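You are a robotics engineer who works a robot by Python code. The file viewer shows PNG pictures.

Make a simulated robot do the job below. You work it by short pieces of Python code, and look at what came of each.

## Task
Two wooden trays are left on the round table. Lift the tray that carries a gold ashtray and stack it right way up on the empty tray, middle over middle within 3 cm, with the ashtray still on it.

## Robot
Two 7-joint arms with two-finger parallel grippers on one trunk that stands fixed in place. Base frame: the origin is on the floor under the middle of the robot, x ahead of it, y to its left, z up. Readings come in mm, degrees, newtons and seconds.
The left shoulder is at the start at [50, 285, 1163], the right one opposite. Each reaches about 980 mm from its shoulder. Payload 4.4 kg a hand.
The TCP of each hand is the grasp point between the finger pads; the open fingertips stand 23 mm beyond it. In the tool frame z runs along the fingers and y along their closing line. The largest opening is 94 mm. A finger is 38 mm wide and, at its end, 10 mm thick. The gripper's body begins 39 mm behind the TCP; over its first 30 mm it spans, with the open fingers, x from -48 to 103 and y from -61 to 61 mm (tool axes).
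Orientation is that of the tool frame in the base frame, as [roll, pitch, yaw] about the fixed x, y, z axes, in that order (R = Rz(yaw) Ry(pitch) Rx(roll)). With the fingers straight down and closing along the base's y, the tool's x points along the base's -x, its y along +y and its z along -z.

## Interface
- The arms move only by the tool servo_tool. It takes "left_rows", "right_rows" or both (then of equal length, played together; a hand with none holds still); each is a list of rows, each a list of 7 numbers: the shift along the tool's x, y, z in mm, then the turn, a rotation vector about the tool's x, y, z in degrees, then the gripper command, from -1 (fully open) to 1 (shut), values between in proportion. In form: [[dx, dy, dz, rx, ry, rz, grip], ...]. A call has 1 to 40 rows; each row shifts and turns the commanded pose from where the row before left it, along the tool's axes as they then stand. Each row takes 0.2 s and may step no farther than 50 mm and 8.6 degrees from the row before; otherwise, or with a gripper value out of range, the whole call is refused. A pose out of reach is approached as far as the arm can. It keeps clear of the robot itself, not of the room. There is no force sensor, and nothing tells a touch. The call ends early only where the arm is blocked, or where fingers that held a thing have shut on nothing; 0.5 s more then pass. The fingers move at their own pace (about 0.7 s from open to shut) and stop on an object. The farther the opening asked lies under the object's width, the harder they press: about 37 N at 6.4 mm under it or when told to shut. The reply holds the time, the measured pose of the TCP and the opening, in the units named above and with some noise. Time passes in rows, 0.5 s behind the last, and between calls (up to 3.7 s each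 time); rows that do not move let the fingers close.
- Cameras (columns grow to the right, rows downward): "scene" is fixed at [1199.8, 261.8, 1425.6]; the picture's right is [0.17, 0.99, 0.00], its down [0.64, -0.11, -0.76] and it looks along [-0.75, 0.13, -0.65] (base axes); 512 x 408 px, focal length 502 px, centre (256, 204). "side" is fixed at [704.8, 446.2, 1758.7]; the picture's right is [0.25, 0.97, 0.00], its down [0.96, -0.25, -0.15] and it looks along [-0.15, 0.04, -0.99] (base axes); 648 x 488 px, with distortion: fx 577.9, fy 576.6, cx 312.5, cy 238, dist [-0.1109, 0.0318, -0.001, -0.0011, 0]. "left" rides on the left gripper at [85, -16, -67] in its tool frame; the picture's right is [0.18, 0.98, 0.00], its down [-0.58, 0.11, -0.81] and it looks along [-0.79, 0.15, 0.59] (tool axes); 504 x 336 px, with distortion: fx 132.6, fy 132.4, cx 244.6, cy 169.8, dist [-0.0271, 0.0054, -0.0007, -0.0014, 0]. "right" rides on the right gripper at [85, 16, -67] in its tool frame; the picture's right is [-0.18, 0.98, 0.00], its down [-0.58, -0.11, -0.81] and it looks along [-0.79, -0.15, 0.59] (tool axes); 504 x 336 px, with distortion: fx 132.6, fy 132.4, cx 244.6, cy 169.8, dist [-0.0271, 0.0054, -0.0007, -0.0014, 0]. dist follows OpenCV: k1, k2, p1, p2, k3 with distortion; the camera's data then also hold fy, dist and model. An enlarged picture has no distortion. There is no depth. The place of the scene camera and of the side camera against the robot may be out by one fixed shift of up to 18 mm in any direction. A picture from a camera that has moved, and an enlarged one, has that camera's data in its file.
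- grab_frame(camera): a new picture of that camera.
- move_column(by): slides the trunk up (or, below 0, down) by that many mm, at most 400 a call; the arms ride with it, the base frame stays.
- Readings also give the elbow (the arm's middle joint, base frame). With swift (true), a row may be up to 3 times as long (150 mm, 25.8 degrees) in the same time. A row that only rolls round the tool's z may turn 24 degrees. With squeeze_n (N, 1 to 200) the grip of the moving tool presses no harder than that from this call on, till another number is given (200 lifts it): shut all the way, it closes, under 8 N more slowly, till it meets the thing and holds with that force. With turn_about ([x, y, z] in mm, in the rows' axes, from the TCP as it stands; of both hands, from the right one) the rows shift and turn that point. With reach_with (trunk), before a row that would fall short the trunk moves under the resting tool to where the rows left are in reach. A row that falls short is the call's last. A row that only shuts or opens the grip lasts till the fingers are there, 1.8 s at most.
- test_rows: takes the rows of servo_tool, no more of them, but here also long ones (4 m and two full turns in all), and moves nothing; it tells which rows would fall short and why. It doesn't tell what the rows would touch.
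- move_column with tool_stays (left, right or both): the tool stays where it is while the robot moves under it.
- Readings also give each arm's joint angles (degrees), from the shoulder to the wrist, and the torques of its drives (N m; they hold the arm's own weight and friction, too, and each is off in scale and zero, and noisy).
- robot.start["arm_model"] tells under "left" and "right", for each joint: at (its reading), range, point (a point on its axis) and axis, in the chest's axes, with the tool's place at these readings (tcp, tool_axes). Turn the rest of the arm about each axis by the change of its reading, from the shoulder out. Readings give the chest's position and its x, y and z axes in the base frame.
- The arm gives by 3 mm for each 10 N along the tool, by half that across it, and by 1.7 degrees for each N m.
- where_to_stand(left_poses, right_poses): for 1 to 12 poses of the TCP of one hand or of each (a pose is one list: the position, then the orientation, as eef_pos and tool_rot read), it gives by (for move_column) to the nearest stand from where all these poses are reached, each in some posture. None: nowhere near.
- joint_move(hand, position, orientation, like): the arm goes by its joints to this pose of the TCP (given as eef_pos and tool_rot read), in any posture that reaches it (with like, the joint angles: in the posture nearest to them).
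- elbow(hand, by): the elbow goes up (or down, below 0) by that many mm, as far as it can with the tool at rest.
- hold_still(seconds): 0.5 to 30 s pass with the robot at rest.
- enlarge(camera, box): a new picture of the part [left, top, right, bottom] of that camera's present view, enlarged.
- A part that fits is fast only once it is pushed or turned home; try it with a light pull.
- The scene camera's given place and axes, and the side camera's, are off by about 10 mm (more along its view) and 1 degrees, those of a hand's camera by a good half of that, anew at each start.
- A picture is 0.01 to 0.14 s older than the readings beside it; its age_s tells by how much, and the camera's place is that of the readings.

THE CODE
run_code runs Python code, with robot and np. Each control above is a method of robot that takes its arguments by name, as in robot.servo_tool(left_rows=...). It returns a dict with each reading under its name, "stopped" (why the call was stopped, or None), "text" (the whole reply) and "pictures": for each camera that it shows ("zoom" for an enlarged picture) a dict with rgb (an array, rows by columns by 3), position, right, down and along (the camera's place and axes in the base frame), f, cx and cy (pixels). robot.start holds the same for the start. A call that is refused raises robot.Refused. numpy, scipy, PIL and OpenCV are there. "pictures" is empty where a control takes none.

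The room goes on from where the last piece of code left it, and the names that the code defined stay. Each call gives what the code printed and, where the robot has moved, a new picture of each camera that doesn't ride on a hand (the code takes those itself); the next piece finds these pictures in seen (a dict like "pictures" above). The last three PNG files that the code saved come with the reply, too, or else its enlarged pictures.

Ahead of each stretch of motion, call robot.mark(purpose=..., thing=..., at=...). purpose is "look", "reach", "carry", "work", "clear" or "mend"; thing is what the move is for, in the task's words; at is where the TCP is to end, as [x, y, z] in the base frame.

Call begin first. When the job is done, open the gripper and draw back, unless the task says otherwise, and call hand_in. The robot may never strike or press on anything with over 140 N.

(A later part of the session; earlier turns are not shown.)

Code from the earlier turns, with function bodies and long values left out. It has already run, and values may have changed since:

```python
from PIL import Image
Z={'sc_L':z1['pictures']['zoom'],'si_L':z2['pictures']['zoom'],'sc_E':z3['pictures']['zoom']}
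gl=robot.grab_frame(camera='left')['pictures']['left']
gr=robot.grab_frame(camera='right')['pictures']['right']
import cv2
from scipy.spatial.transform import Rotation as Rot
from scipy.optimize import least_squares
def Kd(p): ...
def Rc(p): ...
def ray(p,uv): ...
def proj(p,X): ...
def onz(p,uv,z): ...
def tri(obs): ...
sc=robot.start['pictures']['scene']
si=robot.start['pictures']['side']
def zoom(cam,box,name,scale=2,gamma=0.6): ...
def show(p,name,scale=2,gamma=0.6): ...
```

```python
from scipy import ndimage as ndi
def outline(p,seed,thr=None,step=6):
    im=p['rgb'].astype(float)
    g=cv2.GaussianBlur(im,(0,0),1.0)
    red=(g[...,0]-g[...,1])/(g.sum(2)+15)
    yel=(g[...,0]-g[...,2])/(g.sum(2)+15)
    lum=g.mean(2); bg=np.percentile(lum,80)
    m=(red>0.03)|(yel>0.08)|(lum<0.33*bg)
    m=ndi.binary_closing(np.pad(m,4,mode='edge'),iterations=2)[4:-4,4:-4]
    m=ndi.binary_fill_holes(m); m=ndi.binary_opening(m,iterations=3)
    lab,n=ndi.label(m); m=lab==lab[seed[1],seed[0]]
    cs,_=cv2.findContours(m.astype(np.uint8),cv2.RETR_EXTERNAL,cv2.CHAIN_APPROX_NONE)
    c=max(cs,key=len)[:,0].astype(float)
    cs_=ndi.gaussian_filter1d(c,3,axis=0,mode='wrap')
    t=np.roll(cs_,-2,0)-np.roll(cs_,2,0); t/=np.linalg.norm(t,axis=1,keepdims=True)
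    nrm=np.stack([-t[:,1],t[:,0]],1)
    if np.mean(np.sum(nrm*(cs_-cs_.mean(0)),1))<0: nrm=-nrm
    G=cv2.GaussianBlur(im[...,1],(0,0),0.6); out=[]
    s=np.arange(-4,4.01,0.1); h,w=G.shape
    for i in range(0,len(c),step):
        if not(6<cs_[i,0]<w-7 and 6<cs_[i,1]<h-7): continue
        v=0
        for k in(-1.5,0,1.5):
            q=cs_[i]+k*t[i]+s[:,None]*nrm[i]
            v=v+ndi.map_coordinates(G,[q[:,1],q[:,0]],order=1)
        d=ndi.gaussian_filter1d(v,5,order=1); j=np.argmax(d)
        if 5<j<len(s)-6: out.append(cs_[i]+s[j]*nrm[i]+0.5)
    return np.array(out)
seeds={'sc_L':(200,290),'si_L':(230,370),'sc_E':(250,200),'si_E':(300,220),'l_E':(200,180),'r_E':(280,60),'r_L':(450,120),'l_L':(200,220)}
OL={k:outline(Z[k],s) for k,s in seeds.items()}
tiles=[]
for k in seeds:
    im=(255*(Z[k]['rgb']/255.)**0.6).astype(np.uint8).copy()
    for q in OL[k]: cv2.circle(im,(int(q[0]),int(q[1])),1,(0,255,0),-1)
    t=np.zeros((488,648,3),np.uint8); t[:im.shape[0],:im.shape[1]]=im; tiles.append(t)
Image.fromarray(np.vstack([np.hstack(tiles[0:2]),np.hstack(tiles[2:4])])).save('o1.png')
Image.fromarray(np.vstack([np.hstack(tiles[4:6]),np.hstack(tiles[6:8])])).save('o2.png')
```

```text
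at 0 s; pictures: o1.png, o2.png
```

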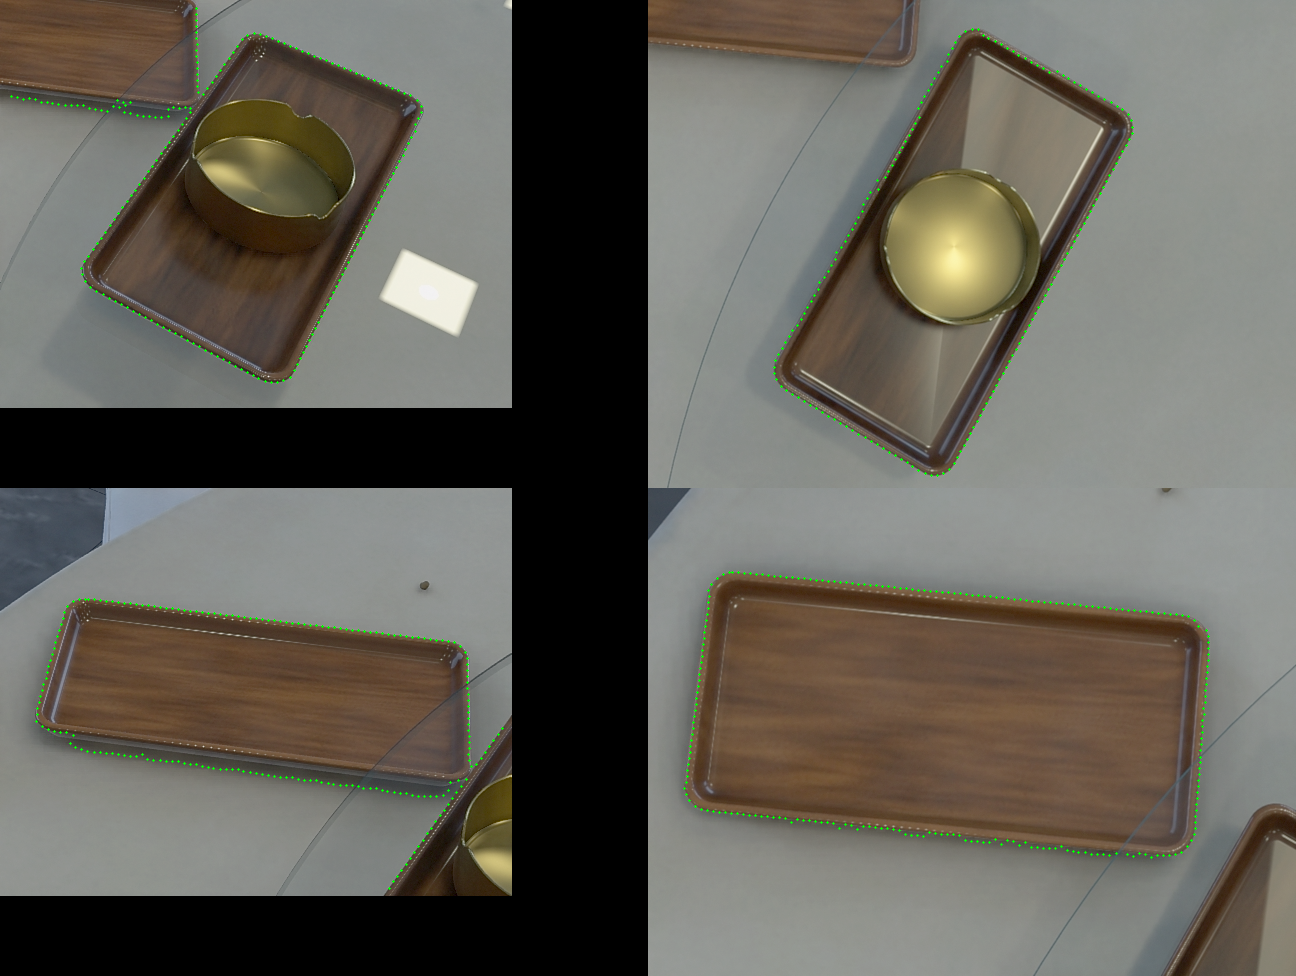

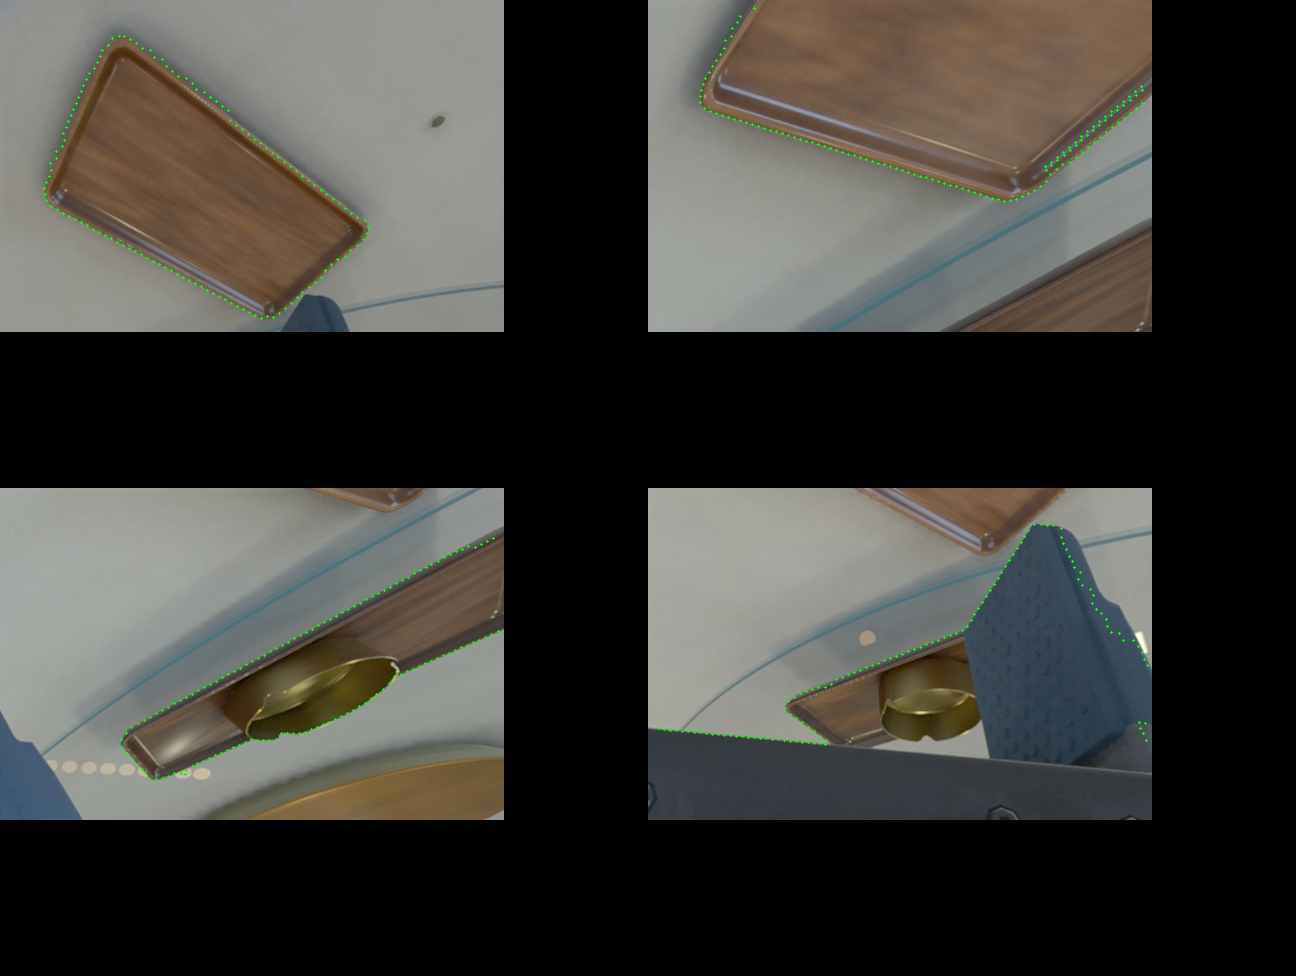

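```python
Z['sc0']=sc;Z['si0']=si;Z['l_0']=gl;Z['r_0']=gr
def camof(k): return 'scene' if k.startswith('sc') else 'side' if k.startswith('si') else 'left' if k.startswith('l') else 'right'
def RR(e): return Rot.from_euler('xyz',e,degrees=True).as_matrix()
S=robot.start
TL=(np.array(S['left_eef_pos']),RR(S['left_tool_rot'])); TR=(np.array(S['right_eef_pos']),RR(S['right_tool_rot']))
f=lambda k,c:OL[k][c(OL[k][:,0],OL[k][:,1])]
edges=[('L','sc_L',f('sc_L',lambda u,v:~((u<215)&(v<130))&~((v>280)&(u<270)))),
('L','si_L',OL['si_L']),
('L','r_L',f('r_L',lambda u,v:((u>402)&(v>130))|((u<240)&(u>192)&(v>250))|((u<172)&(v>258)))),
('L','l_L',np.array([[415,660],[450,692],[500,731],[540,762]])/3),
('E','sc_E',f('sc_E',lambda u,v:(v<225)&(u<475))),
('E','si_E',np.vstack([f('si_E',lambda u,v:(v<312)|(u>535)),np.array([[150,648],[400,671],[700,700],[900,719],[1030,733]])/2])),
('E','l_E',f('l_E',lambda u,v:~((u>135)&(u<360)&(v<0.78*(u-135)+70)))),
('E','l_E',np.array([[420,141],[600,282],[800,438],[1000,594]])/3),
('E','r_E',f('r_E',lambda u,v:(v>90)&(u<385)))]
def linemin(k,pts,s):
    G=cv2.GaussianBlur(Z[k]['rgb'][...,0].astype(float),(0,0),0.8); pts=np.array(pts,float)/s; out=[]
    for i,q in enumerate(pts):
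        t=pts[min(i+1,len(pts)-1)]-pts[max(i-1,0)]; t/=np.linalg.norm(t); n=np.array([-t[1],t[0]]); ss=np.arange(-4,4,0.1)
        v=sum(ndi.map_coordinates(G,((q-0.5+a*t+ss[:,None]*n).T)[::-1],order=1,mode='nearest') for a in(-2,-1,0,1,2))
        out.append(q+ss[np.argmin(ndi.gaussian_filter1d(v,4))]*n)
    return np.array(out)
glass=[('si_E',linemin('si_E',[(1285,363),(1200,441),(1125,516),(900,785),(840,870),(778,964)],2)),
('si0',linemin('si0',[(692,1200),(730,1000),(776,870),(850,725),(1100,447),(1200,380),(1310,328),(1440,287),(1600,265)],2.5)),
('sc0',linemin('sc0',[(822,1210),(862,1060),(920,920),(1000,795),(1200,612),(1300,561),(1420,520),(1520,498)],3)),
('l_L',linemin('l_L',[(115,712),(300,563),(500,449),(700,362),(900,287),(1050,243),(1325,172),(1495,135)],3)),
('r_L',linemin('r_L',[(145,788),(300,672),(600,470),(900,291),(1200,123),(1410,15)],3)),
('l_0',linemin('l_0',[(1000,400),(1130,389),(1250,398),(1340,428),(1379,478),(1350,540),(1280,586),(1180,628)],3))]
# (picture, scale, pixel, tool pose, sx, sy, half opening)
fing=[('l_f',3,(297,129),TL,1,-1,47),('l_f',3,(353,400),TL,-1,-1,47),('l_f',3,(1230,282),TL,1,1,47),('l_f',3,(1091,493),TL,-1,1,47),
('r_f',3,(246,344),TR,1,-1,47),('r_f',3,(402,560),TR,-1,-1,47),('r_f',3,(1237,201),TR,1,1,47),('r_f',3,(1178,468),TR,-1,1,47),
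('sc_lf',3,(378,1181),TL,-1,-1,47),('sc_lf',3,(1215,1119),TL,-1,1,47),('sc_lf',3,(1144,975),TL,1,1,47),
('sc_rf',3,(175,1082),TR,-1,-1,47),('sc_rf',3,(243,908),TR,1,-1,47),('sc_rf',3,(1208,1003),TR,-1,1,47),
('si_lf',2.4,(428,1105),TL,-1,-1,47),('si_lf',2.4,(1329,883),TL,-1,1,47),('si_rf',2.4,(308,899),TR,-1,1,47)]
pts={'crumb':[('sc_E',(424,97.5)),('l_E',(1314/3,364/3)),('si0',(951.5/2.5,347/2.5))],
's1':[('sc_lf',(451/3,582/3)),('si_lf',(379/2.4,895/2.4))],'s4':[('sc_lf',(1184/3,537/3)),('si_lf',(1199/2.4,694/2.4))]}
cams=['scene','side','left','right']
def corr(p,c):
    q=dict(p); R=Rc(p); q['position']=np.array(p['position'])+R@c[:3]
    R=R@Rot.from_rotvec(c[3:],degrees=True).as_matrix(); q['right'],q['down'],q['along']=R.T; return q
def rays(p,uv):
    K,d=Kd(p); n=cv2.undistortPointsIter(np.array(uv,float).reshape(-1,1,2),K,d,None,None,(3,50,1e-9))[:,0]
    v=np.c_[n,np.ones(len(n))]@Rc(p).T; return np.array(p['position']),v/np.linalg.norm(v,axis=1,keepdims=True)
def rim_res(p,uv,pose,dim,rb=1.5,tilt=(0,0)):
    o,v=rays(p,uv); Rt=RR([tilt[0],tilt[1],pose[3]]); o=(o-pose[:3])@Rt; v=v@Rt
    X=(o+v*((0-o[2])/v[:,2])[:,None])[:,:2]
    h=np.array([dim[0]/2-dim[2],dim[1]/2-dim[2]]); q=np.abs(X)-h
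    qq=np.maximum(q,0); nq=np.linalg.norm(qq,axis=1)
    sd=nq+np.minimum(q.max(1),0)-(dim[2]-rb)
    n=np.where(nq[:,None]>0,qq/np.maximum(nq,1e-9)[:,None],np.eye(2)[q.argmax(1)])*np.sign(X)
    vn=(v[:,:2]*n).sum(1); return sd*np.abs(v[:,2])/np.hypot(vn,v[:,2])-rb
def unpack(x):
    return dict(C={c:x[6*i:6*i+6] for i,c in enumerate(cams)},L=x[24:28],E=x[28:32],dim=x[32:35],G=x[35:39],F=x[39:42],P=x[42:].reshape(-1,3))
def resid(x,verbose=False):
    u=unpack(x); cache={}
    def P(k):
        if k not in cache: cache[k]=corr(Z[k],u['C'][camof(k)])
        return cache[k]
    r=[]
    for t,k,uv in edges:
        e=rim_res(P(k),uv,u[t],u['dim']); r.append(e/0.4*min(1,np.sqrt(16/len(uv))))
        if verbose: print(t,k,len(e),round(e.mean(),2),round(e.std(),2))
    for k,uv in glass:
        o,v=rays(P(k),uv); X=o+v*((u['G'][2]-o[2])/v[:,2])[:,None]; d=X[:,:2]-u['G'][:2]; n=d/np.linalg.norm(d,axis=1,keepdims=True)
        e=(np.linalg.norm(d,axis=1)-u['G'][3])*np.abs(v[:,2])/np.hypot((v[:,:2]*n).sum(1),v[:,2]); r.append(e/(4 if k=='l_0' else 1.5))
        if verbose: print('G',k,e)
    for k,s,uv,T,sx,sy,ho in fing:
        X=T[0]+T[1]@np.array([sx*u['F'][0],sy*(ho+u['F'][1]),u['F'][2]]); o,v=ray(P(k),np.array(uv)/s)
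        e=np.cross(X-o,v); r.append(e/0.5)
        if verbose: print('F',k,e)
    for i,(n,ob) in enumerate(pts.items()):
        for k,uv in ob:
            o,v=ray(P(k),uv); e=np.cross(u['P'][i]-o,v); r.append(e/0.5)
            if verbose: print(n,k,e)
    for c in cams:
        sp,sr=(14,1) if c in('scene','side') else (4,0.5)
        r+= [u['C'][c][:3]/sp,u['C'][c][3:]/sr]
    r.append((u['F']-[19,0,23])/0.7)
    return np.concatenate(r)
x0=np.r_[np.zeros(24),741,585,835,-44.4,505,494,770,70,280,135,14,1150,1000,820,690,19,0,23,np.concatenate([tri([(Z[k],uv) for k,uv in ob])[0] for ob in pts.values()])]
sol=least_squares(resid,x0,loss='soft_l1',x_scale='jac')
resid(sol.x,True); U=unpack(sol.x); print(U)
sd=np.sqrt(np.diag(np.linalg.inv(sol.jac.T@sol.jac))); print(unpack(sd))
```

```text
L sc_L 110 0.06 0.23
L si_L 173 -0.18 0.96
L r_L 35 0.01 0.11
L l_L 4 -0.36 0.69
E sc_E 95 -0.09 0.28
E si_E 160 0.01 0.3
E l_E 87 0.19 0.92
E l_E 4 -0.12 0.32
E r_E 58 0.02 0.12
G si_E [0.5 0.4 0.4 0.3 0.3 0.3]
G si0 [0.9 0.4 0.2 0.  0.4 0.2 0.3 0.2 0.8]
G sc0 [ 0.3 -0.4 -1.3 -1.3 -0.9 -0.6 -0.3  0.2]
G l_L [ 0.4 -0.2 -0.3 -0.3 -0.4 -0.4 -0.2 -0.2]
G r_L [ 0.  -0.2 -0.2 -0.1 -0.1 -0.2]
G l_0 [-0.3  0.1  0.1 -1.  -0.4 -1.2 -2.6 -4.5]
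F l_f [ 0.1 -0.1  0.1]
F l_f [0.3 0.  0.3]
F l_f [-0.1 -0.1 -0.1]
F l_f [-0.3  0.3 -0.1]
F r_f [-0.1 -0.  -0. ]
F r_f [-0.1 -0.2  0.1]
F r_f [ 0.2 -0.1  0.1]
F r_f [0.  0.4 0.2]
F sc_lf [-0.1 -0.3  0.2]
F sc_lf [ 0.  -0.2 -0.2]
F sc_lf [0.  0.5 0.2]
F sc_rf [-0.   0.1  0. ]
F sc_rf [-0.  -0.1  0.1]
F sc_rf [ 0.1  0.2 -0.3]
F si_lf [-0.2 -0.1  0.1]
F si_lf [ 0.2  0.  -0.1]
F si_rf [-0.5  0.2  0.1]
crumb sc_E [ 0.1 -0.1 -0.2]
crumb l_E [0.1 0.  0. ]
crumb si0 [-0.3  0.   0.1]
s1 sc_lf [-0.1  0.   0.2]
s1 si_lf [ 0.2 -0.  -0.1]
s4 sc_lf [-0.   0.   0.1]
s4 si_lf [ 0.1 -0.  -0.1]
{'C': {'scene': array([-2.3, -8.2, -3.2,  0.2,  0.5, -0.2]), 'side': array([ 0.5, -7.5,  2.4,  0.2, -0.2, -0.2]), 'left': array([ 1.4,  2.3, -1.3, -0.8, -0.1, -0. ]), 'right': array([ 0.2, -5.4,  6.3, -0.1,  0.4, -0.4])}, 'L': array([731.8, 588.3, 839.8, -44.8]), 'E': array([495.8, 498.7, 779. ,  69.7]), 'dim': array([271.9, 131.5,  14.2]), 'G': array([1135.5,  974.6,  821.5,  678.7]), 'F': array([18.1,  0.5, 22.9]), 'P': array([[ 398.6,  649.4,  765.2],
       [ 417. ,  367.3, 1114.9],
       [ 416.9,  446. , 1114.8]])}
{'C': {'scene': array([2.1, 1.8, 1.1, 0.1, 0.1, 0.1]), 'side': array([1.9, 2.1, 1.2, 0.1, 0.1, 0.1]), 'left': array([0.4, 0.7, 0.7, 0.1, 0.1, 0.1]), 'right': array([0.4, 0.7, 0.8, 0.1, 0.1, 0.1])}, 'L': array([0.7, 0.7, 1.2, 0.1]), 'E': array([0.7, 0.5, 1. , 0.1]), 'dim': array([0.4, 0.3, 0.5]), 'G': array([3.7, 2.8, 1.2, 3.9]), 'F': array([0.2, 0.2, 0.7]), 'P': array([[0.9, 0.8, 1.2],
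       [0.9, 0.5, 1.1],
       [0.9, 0.5, 1.1]])}
at 0 s; pictures: none, as the robot has not moved
```

```python
zoom('side',[352,285,460,366],'si_A',2.4)
zoom('scene',[365,238,455,310],'sc_A',3)
zoom('scene',[315,195,400,263],'sc_Ec',3);
```

```text
at 0 s; pictures: si_A.png, sc_A.png, sc_Ec.png
```

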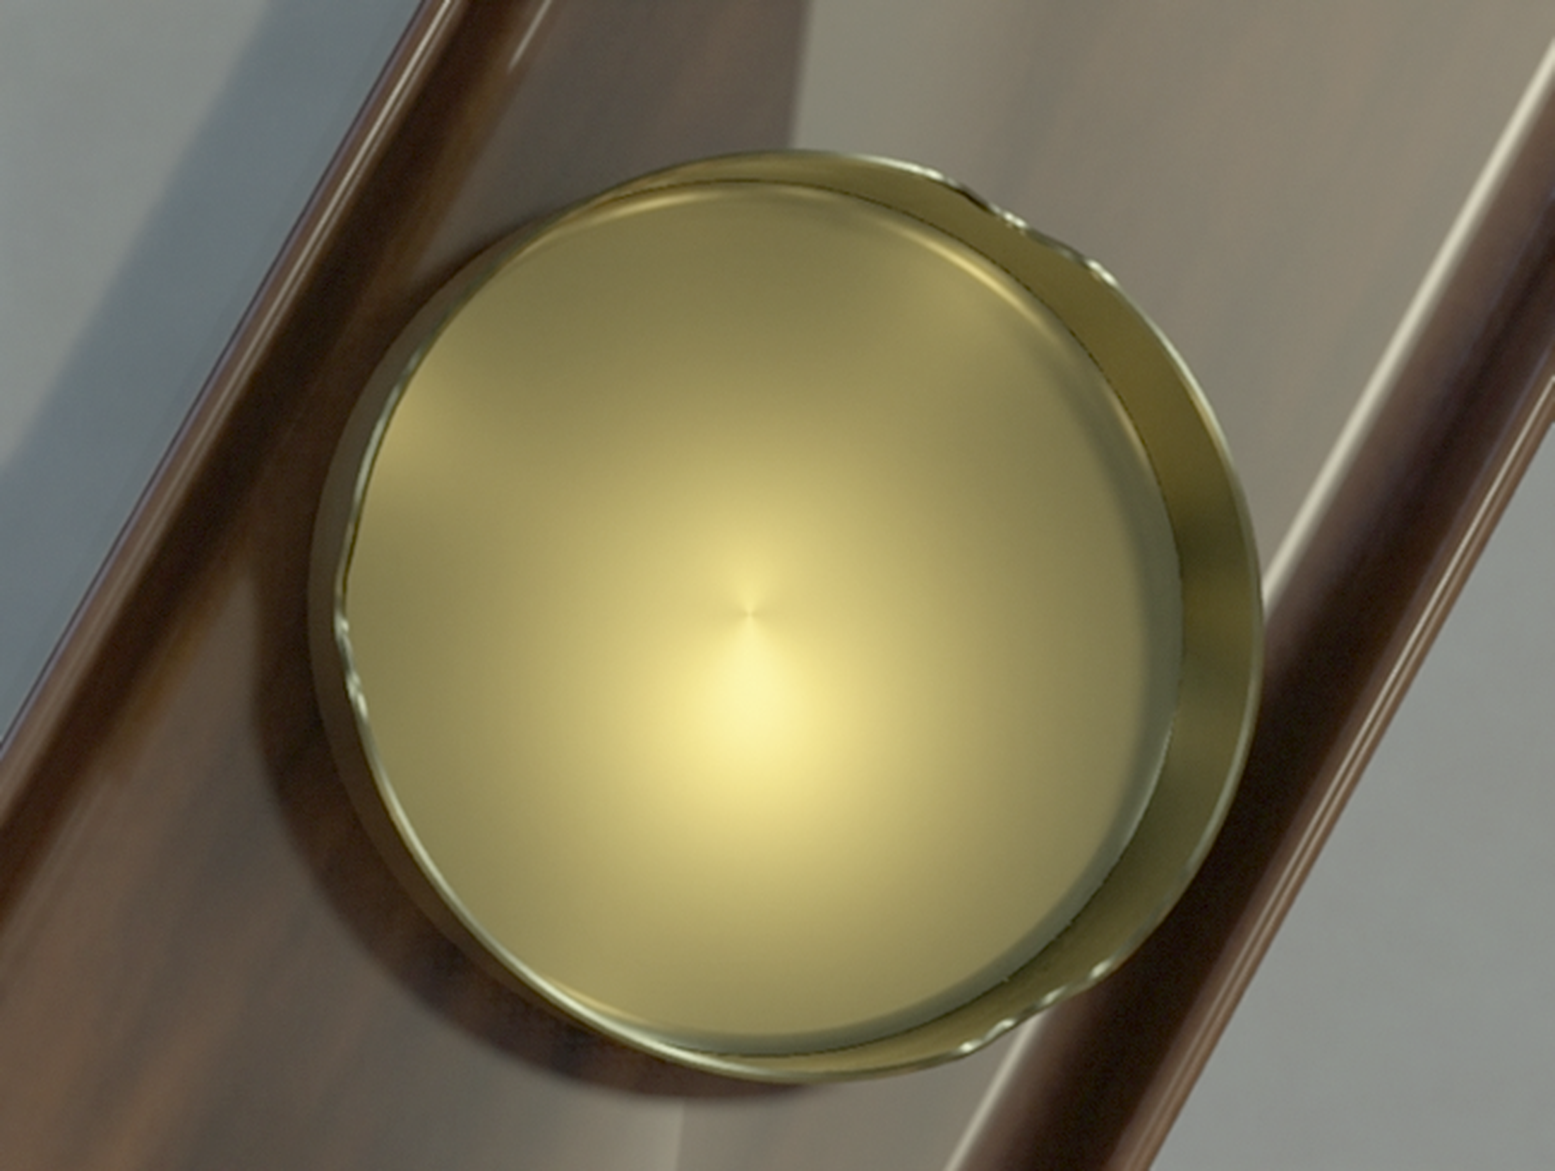

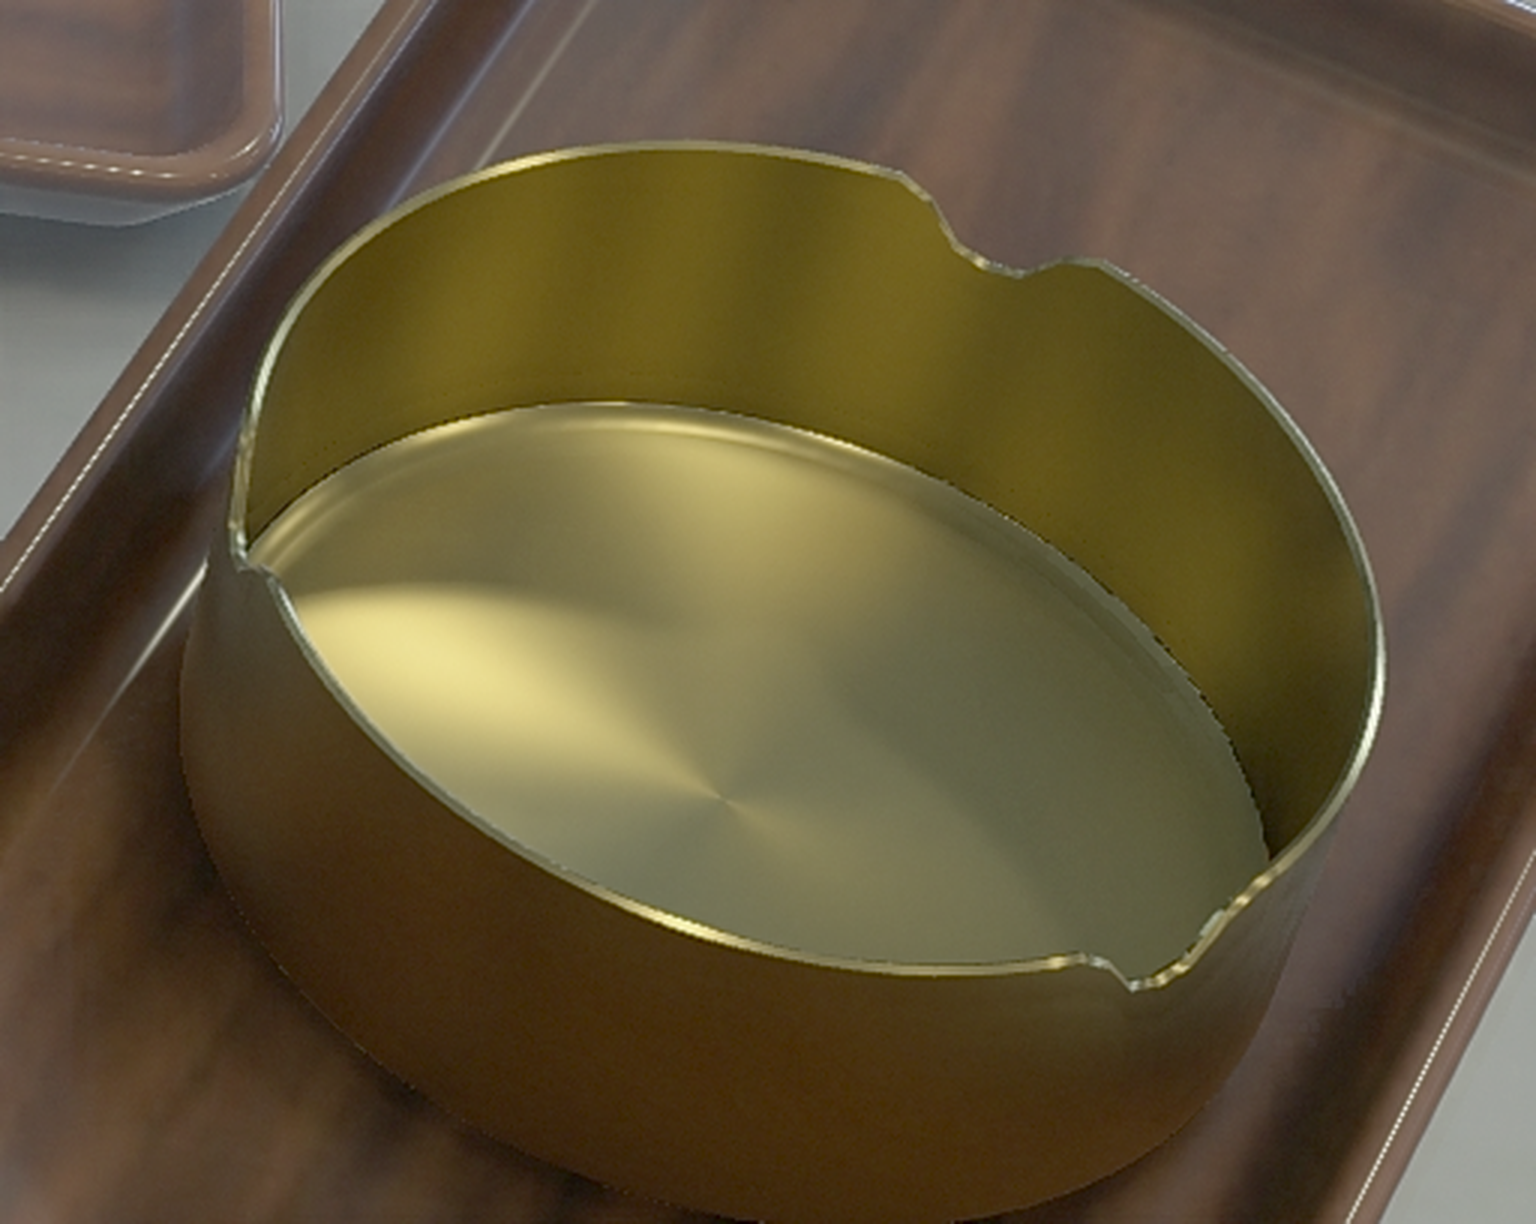

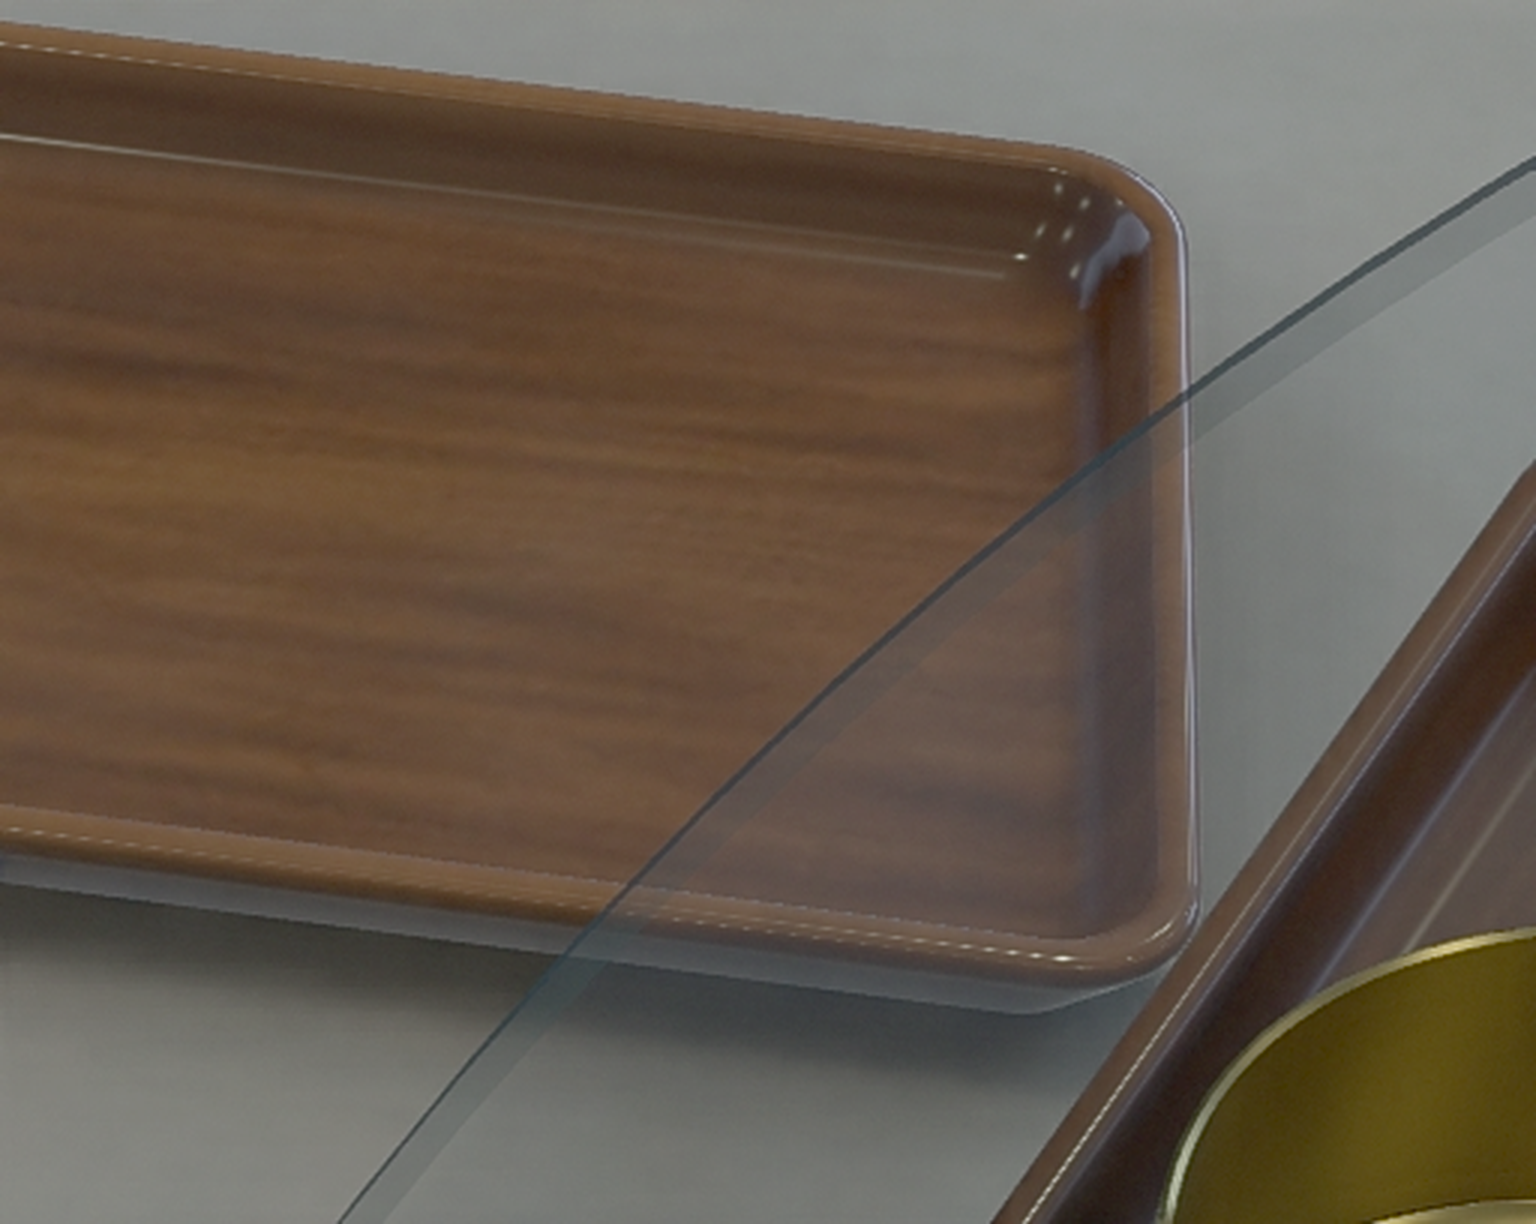

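```python
def PC(k): return corr(Z[k],U['C'][camof(k)])
def loc(pose,X): return (np.array(X)-pose[:3])@RR([0,0,pose[3]])
A0=tri([(PC('si_A'),(750/2.4,613/2.4)),(PC('sc_A'),(724/3,799/3))]); print('ash floor centre',A0,loc(U['L'],A0[0]))
rimA=[('si_A',np.array([(790,150),(1170,345),(1263,620),(1195,875),(800,1082),(540,995),(400,385),(560,215)])/2.4),('sc_A',np.array([(680,140),(400,205),(262,365),(330,690),(650,922),(950,977),(1386,660),(1280,400)])/3)]
def fc(x): return np.concatenate([[np.linalg.norm(onz(PC(k),q,x[2])[:2]-x[:2])-x[3] for q in uv] for k,uv in rimA])
sA=least_squares(fc,[735,590,865,48]); print('rim',sA.x,loc(U['L'],sA.x[:3]),sA.fun)
for z in(825,827,829): print(z,[round(np.linalg.norm(onz(PC(k),q,z)[:2]-sA.x[:2]),1) for k,q in[('sc_A',(412/3,1087/3)),('sc_A',(285/3,970/3)),('sc_A',(700/3,1213/3)),('sc_A',(1170/3,1135/3)),('si_A',(309/2.4,600/2.4))]])
from PIL import ImageDraw
def profile(k,pose,axis,sgn,rng,ins=np.arange(-35,35,0.1)):
    p=PC(k); Rt=RR([0,0,pose[3]]); acc=[]
    for s in np.linspace(*rng,30):
        X=np.zeros((len(ins),3)); X[:,axis]=sgn*(U['dim'][axis]/2-ins); X[:,1-axis]=s
        uv=proj(p,X@Rt.T+pose[:3])-0.5
        acc.append(np.stack([ndi.map_coordinates(p['rgb'][...,c].astype(float),[uv[:,1],uv[:,0]],order=1) for c in range(3)],1))
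    o=loc(pose,p['position']); 
    return np.mean(acc,0),(sgn*o[axis]-U['dim'][axis]/2)/o[2]
rows=[('sc_Ec',U['E'],1,-1,(10,50)),('r_L',U['L'],1,-1,(-90,-50)),('l_L',U['L'],1,-1,(50,100)),('sc_L1',U['L'],0,1,(-30,30)),('si_A',U['L'],1,-1,(-35,-20)),('si_A',U['L'],1,1,(-40,-30)),('sc_L2',U['L'],0,-1,(-30,30)),('sc_L1',U['L'],1,-1,(70,110)),('sc_Ec',U['E'],1,1,(20,90)),('sc_Ec',U['E'],0,1,(20,45))]
im=Image.new('RGB',(1400,100*len(rows))); d=ImageDraw.Draw(im)
for i,r in enumerate(rows):
    pr,t=profile(*r); a=np.clip(300*(pr/255)**0.55,0,255).astype(np.uint8)
    im.paste(Image.fromarray(np.repeat(np.repeat(a[None],75,0),2,1)),(0,100*i)); d.text((5,100*i+5),f'{r[0]} tan={t:.2f}',fill=(255,255,0))
    for m in range(-34,35,2): d.line([(700+20*m,100*i+68),(700+20*m,100*i+82)],fill=(255,255,255)); d.text((695+20*m,100*i+84),str(m))
    print(r[0],round(t,3))
im.save('prof.png')
```

```text
ash floor centre (array([730.8, 588.9, 830.9]), [0.2, 0.2]) [-1.1 -0.3 -8.9]
rim [731.  589.1 866.6  49.7] [-1.1 -0.  26.8] [ 0.1 -0.2 -0.4 -0.2 -0.2  0.3  0.   0.1  0.1  0.  -0.5 -0.2  0.3  0.2
  0.1  0.5]
825 [np.float64(44.1), np.float64(45.1), np.float64(43.8), np.float64(47.4), np.float64(49.3)]
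827 [np.float64(45.6), np.float64(46.3), np.float64(45.5), np.float64(47.9), np.float64(49.5)]
829 [np.float64(47.2), np.float64(47.5), np.float64(47.2), np.float64(48.5), np.float64(49.7)]
sc_Ec 1.03
r_L 1.49
l_L 1.246
sc_L1 0.716
si_A 0.063
si_A -0.206
sc_L2 -1.173
sc_L1 -0.271
sc_Ec -1.23
sc_Ec -0.179
at 0 s; pictures: prof.png
```

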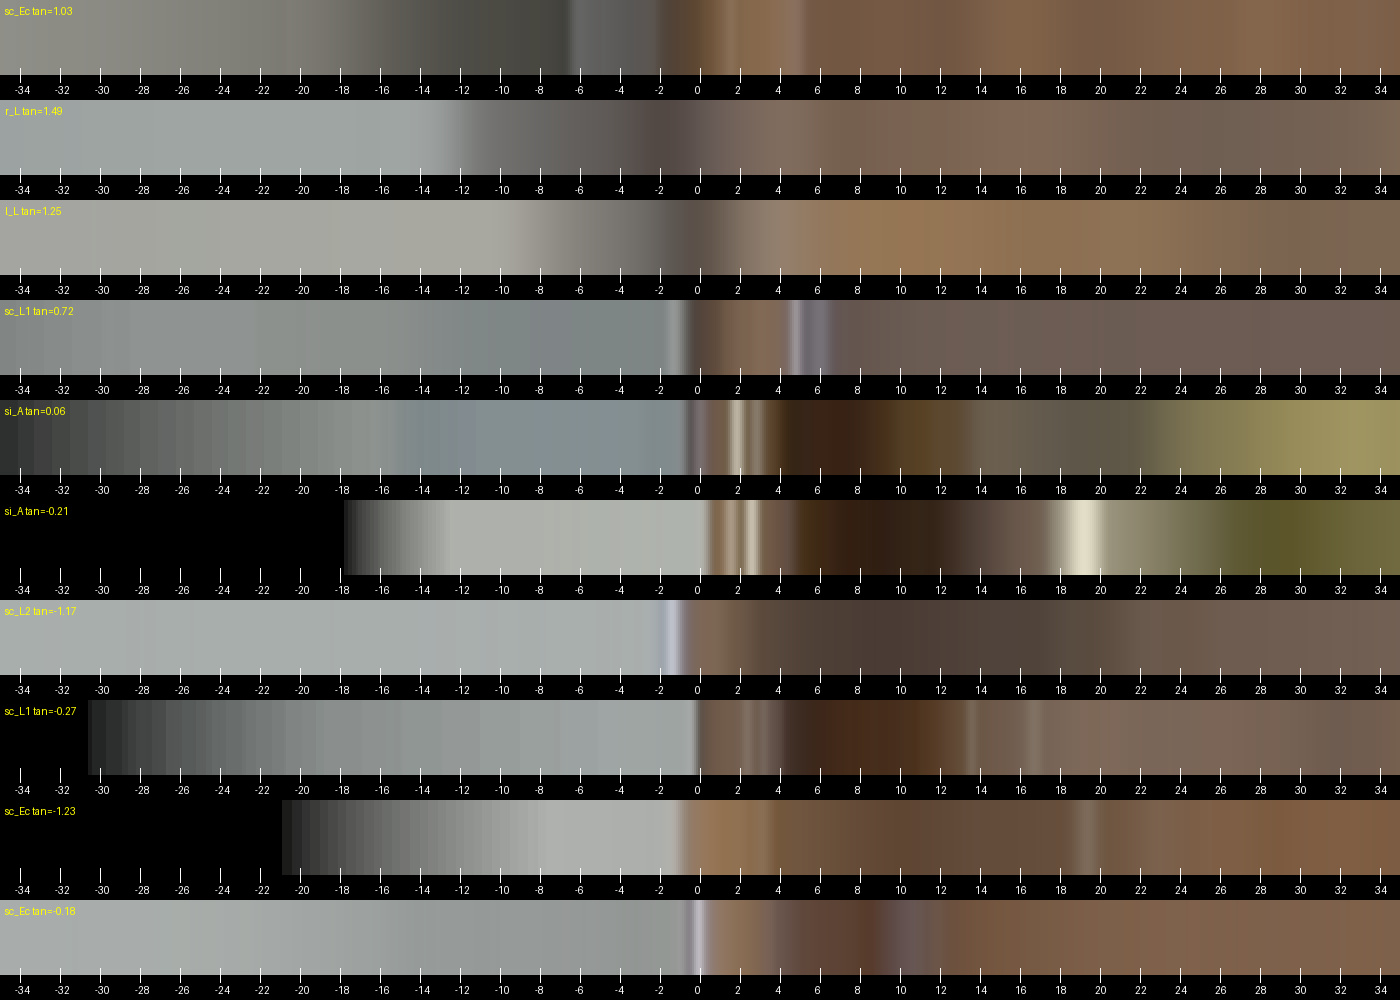

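```python
p=PC('sc0')
print('table r',[round(np.linalg.norm(onz(p,np.array(q)/3,763)[:2]-U['G'][:2])) for q in[(250,1045),(530,700),(780,512),(1195,353)]])
for q in [(1150,20),(1320,5),(1250,80),(800,400),(1130,370)]:
    print(q,[(z,onz(p,np.array(q)/3,z)[:2].round().tolist(),round(np.linalg.norm(onz(p,np.array(q)/3,z)[:2]-U['G'][:2]))) for z in((900,950,1000,1050) if q[1]<100 else (450,500,550))])
AM=S['arm_model']['left']
def fk(q,chest=np.array(S['chest position'])):
    R=np.eye(3);t=np.zeros(3);P=[]
    for i in range(7):
        a=np.array(AM['axis'][i]);pt=np.array(AM['point'][i]);P.append(R@pt+t+chest)
        Ri=Rot.from_rotvec(a/np.linalg.norm(a)*(q[i]-AM['at'][i]),degrees=True).as_matrix()
        t=t+R@(pt-Ri@pt);R=R@Ri
    return R@np.array(AM['tcp'])+t+chest,R@np.array(AM['tool_axes']).T,P
def eul(R): return Rot.from_matrix(R).as_euler('xyz',degrees=True)
TH=31.
def grasp_local(u,th=TH,opening=14,gap=2.0,d_out=9.6):
    s,c=np.sin(np.radians(th)),np.cos(np.radians(th))
    z=np.array([0,s,-c]);x=np.array([-1.,0,0]);y=np.cross(z,x)   # y points into the tray and up
    wall=np.array([u,-U['dim'][1]/2+(d_out-gap*s)*0.56,-(d_out-gap*s)])
    tip=wall+y*(opening/2-gap)
    return tip-23*z,np.stack([x,y,z],1)
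def world(pose,T): Rt=RR([0,0,pose[3]]); return pose[:3]+Rt@T[0],Rt@T[1]
def row(A,B,g): return list(A[1].T@(B[0]-A[0]))+list(Rot.from_matrix(A[1].T@B[1]).as_rotvec(degrees=True))+[g]
Gl=grasp_local(50); Gw=world(U['L'],Gl)
Ep=U['E']+[0,0,14,-180]; Pw=world(Ep,Gl)
print(Gl[0],Gl[1].round(2).tolist()); print(Gw[0],eul(Gw[1]),Pw[0],eul(Pw[1]))
pre=(Gw[0]-35*Gw[1][:,2],Gw[1]); up=(Gw[0]+[0,0,40],Gw[1]); ov=(Pw[0]+[-30,-20,85],Pw[1]); dn=(Pw[0]+[-30,-20,8],Pw[1])
seq=[TL,pre,Gw,up,ov,dn,Pw,(Pw[0]-120*Pw[1][:,2],Pw[1])]
print(robot.test_rows(left_rows=[row(a,b,0.7) for a,b in zip(seq,seq[1:])])['text'])
q=np.array(AM['at']); lo,hi=np.array(AM['range']).T
def ik(T,q0):
    def f(q):
        t,R,_=fk(q); return np.r_[t-T[0],3*Rot.from_matrix(R.T@T[1]).as_rotvec(degrees=True),0.02*(q-q0)]
    return least_squares(f,q0,bounds=(lo,hi)).x
for T in seq[1:]:
    q=ik(T,q); print(q,fk(q)[2][3])
```

```text
table r [987, 985, 988, 1005]
(1150, 20) [(900, [-278.0, 927.0], 1414), (950, [-140.0, 864.0], 1280), (1000, [-2.0, 802.0], 1150), (1050, [136.0, 739.0], 1027)]
(1320, 5) [(900, [-294.0, 1121.0], 1437), (950, [-154.0, 1040.0], 1291), (1000, [-15.0, 960.0], 1150), (1050, [125.0, 879.0], 1015)]
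(1250, 80) [(900, [-108.0, 960.0], 1244), (950, [14.0, 895.0], 1124), (1000, [136.0, 829.0], 1010), (1050, [258.0, 764.0], 902)]
(800, 400) [(450, [-325.0, 581.0], 1513), (500, [-248.0, 564.0], 1443), (550, [-171.0, 548.0], 1374)]
(1130, 370) [(450, [-326.0, 1001.0], 1462), (500, [-249.0, 963.0], 1384), (550, [-171.0, 925.0], 1308)]
[ 50.  -68.5  13.7] [[-1.0, 0.0, 0.0], [0.0, 0.86, 0.52], [0.0, 0.52, -0.86]]
[718.9 504.5 853.5] [149.    0.  135.2] [414.2 475.5 806.7] [149.    0.   69.7]
every row is in reach
[ 56.5  51.5 -59.5  85.2  39.9 -82.5 -15.3] [ 285.   603.3 1020.4]
[ 55.4  50.  -60.1  80.2  39.  -78.4 -16.6] [ 289.3  595.7 1011.2]
[ 57.9  51.  -59.1  82.3  40.6 -82.  -17.7] [ 291.   600.8 1025.1]
[ 45.3  99.6 -74.4 135.1  56.7 -36.9 -59. ] [  17.9  702.5 1203.5]
[ 40.9  93.2 -80.6 129.5  41.1 -32.  -49.6] [  50.5  705.6 1168.6]
[ 41.9  91.  -79.4 123.9  48.4 -31.  -57. ] [  61.4  705.4 1156.9]
[ 42.7 108.8 -73.7 135.1  66.8 -29.7 -70. ] [ -24.9  688.9 1253.6]
at 0 s; pictures: scene, side
```

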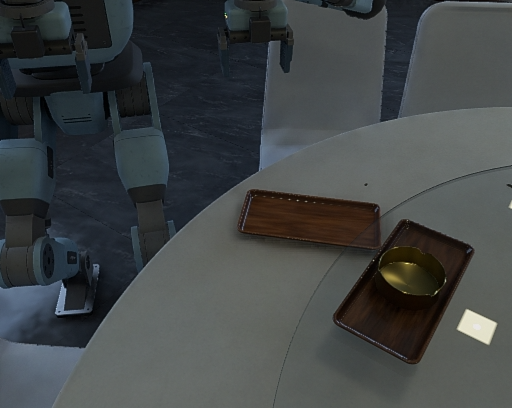

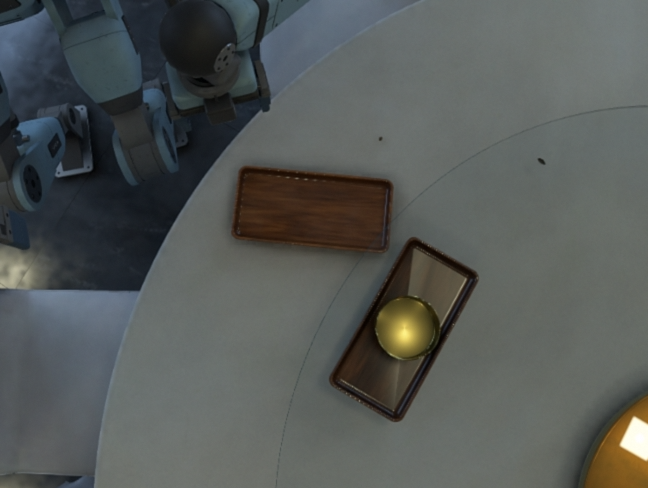

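```python
from scipy.spatial.transform import Slerp
def gw(w): return float(np.clip(1-2*w/94,-1,1))
def ease(n): t=np.linspace(0,1,n+1); return t*t*(3-2*t)
def bez(P,s):
    P=[np.array(p,float) for p in P]
    while len(P)>1: P=[a+(b-a)*s for a,b in zip(P,P[1:])]
    return P[0]
def path(A,B,n,via=()):
    sl=Slerp([0,1],Rot.from_matrix([A[1],B[1]]))
    return [(bez([A[0],*via,B[0]],s),sl(s).as_matrix()) for s in ease(n)]
def mkrows(ps,g):
    g=np.broadcast_to(g,len(ps)-1)
    return [[float(v) for v in row(a,b,gi)] for a,b,gi in zip(ps,ps[1:],g)]
def pose(r): return np.array(r['left_eef_pos']),RR(r['left_tool_rot'])
def lim(rows): a=np.array(rows); return np.linalg.norm(a[:,:3],axis=1).max(),np.linalg.norm(a[:,3:6],axis=1).max()
pre=(Gw[0]-24*Gw[1][:,2],Gw[1])
ps=path(TL,pre,16,via=[pre[0]-120*pre[1][:,2]])
rows=mkrows(ps,np.minimum(gw(14),np.linspace(-0.8,2,16)))
print(lim(rows))
robot.mark(purpose='reach',thing='tray that carries the gold ashtray',at=Gw[0].round(1).tolist())
r=robot.servo_tool(left_rows=rows); CMD=pre; print(r['text']); print(pre[0],eul(pre[1]))
T1=pose(r)
uv=proj(PC('sc0'),Gw[0])[0]; zoom('scene',[int(uv[0]-42),int(uv[1]-34),int(uv[0]+43),int(uv[1]+34)],'sc_p',3)
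uv=proj(PC('si0'),Gw[0])[0]; zoom('side',[int(uv[0]-54),int(uv[1]-40),int(uv[0]+54),int(uv[1]+41)],'si_p',2.4)
zoom('left',[190,90,340,190],'l_p',3);
```

```text
(np.float64(39.85001141872594), np.float64(5.034269909913624))
t: 3.6
left_eef_pos: [710.5, 498.0, 873.3]
left_tool_rot: [148.9, -0.1, 135.1]
left_grip_width: 13.7
left_joint angles: [59.2, 52.1, -64.4, 83.4, 41.7, -79.8, -14.3]
left_joint torques: [23.84, 10.43, 13.2, 4.6, -0.94, 0.08, 0.05]
left_elbow: [289.0, 606.4, 1031.3]
right_eef_pos: [503.2, 87.3, 1113.3]
right_tool_rot: [180.0, 0.0, 180.0]
right_grip_width: 93.9
right_joint angles: [90.7, 4.6, -75.2, 92.3, -88.7, 104.8, -92.0]
right_joint torques: [26.41, 0.82, 12.0, -0.11, -0.16, -0.64, -0.29]
right_elbow: [468.2, -301.5, 1172.3]
left joints allow a turn about the tool's z of: [170.0, -260.0]
trunk travel left (down, up): [-242.0, 321.0]
chest position: [0.4, 0.1, 1163.5]
chest axes: [[1.0, 0.0, 0.0], [0.0, 1.0, 0.0], [0.0, 0.0, 1.0]]
[710.2 495.8 874.1] [149.    0.  135.2]
at 4 s; pictures: scene, side, sc_p.png, si_p.png, l_p.png
```

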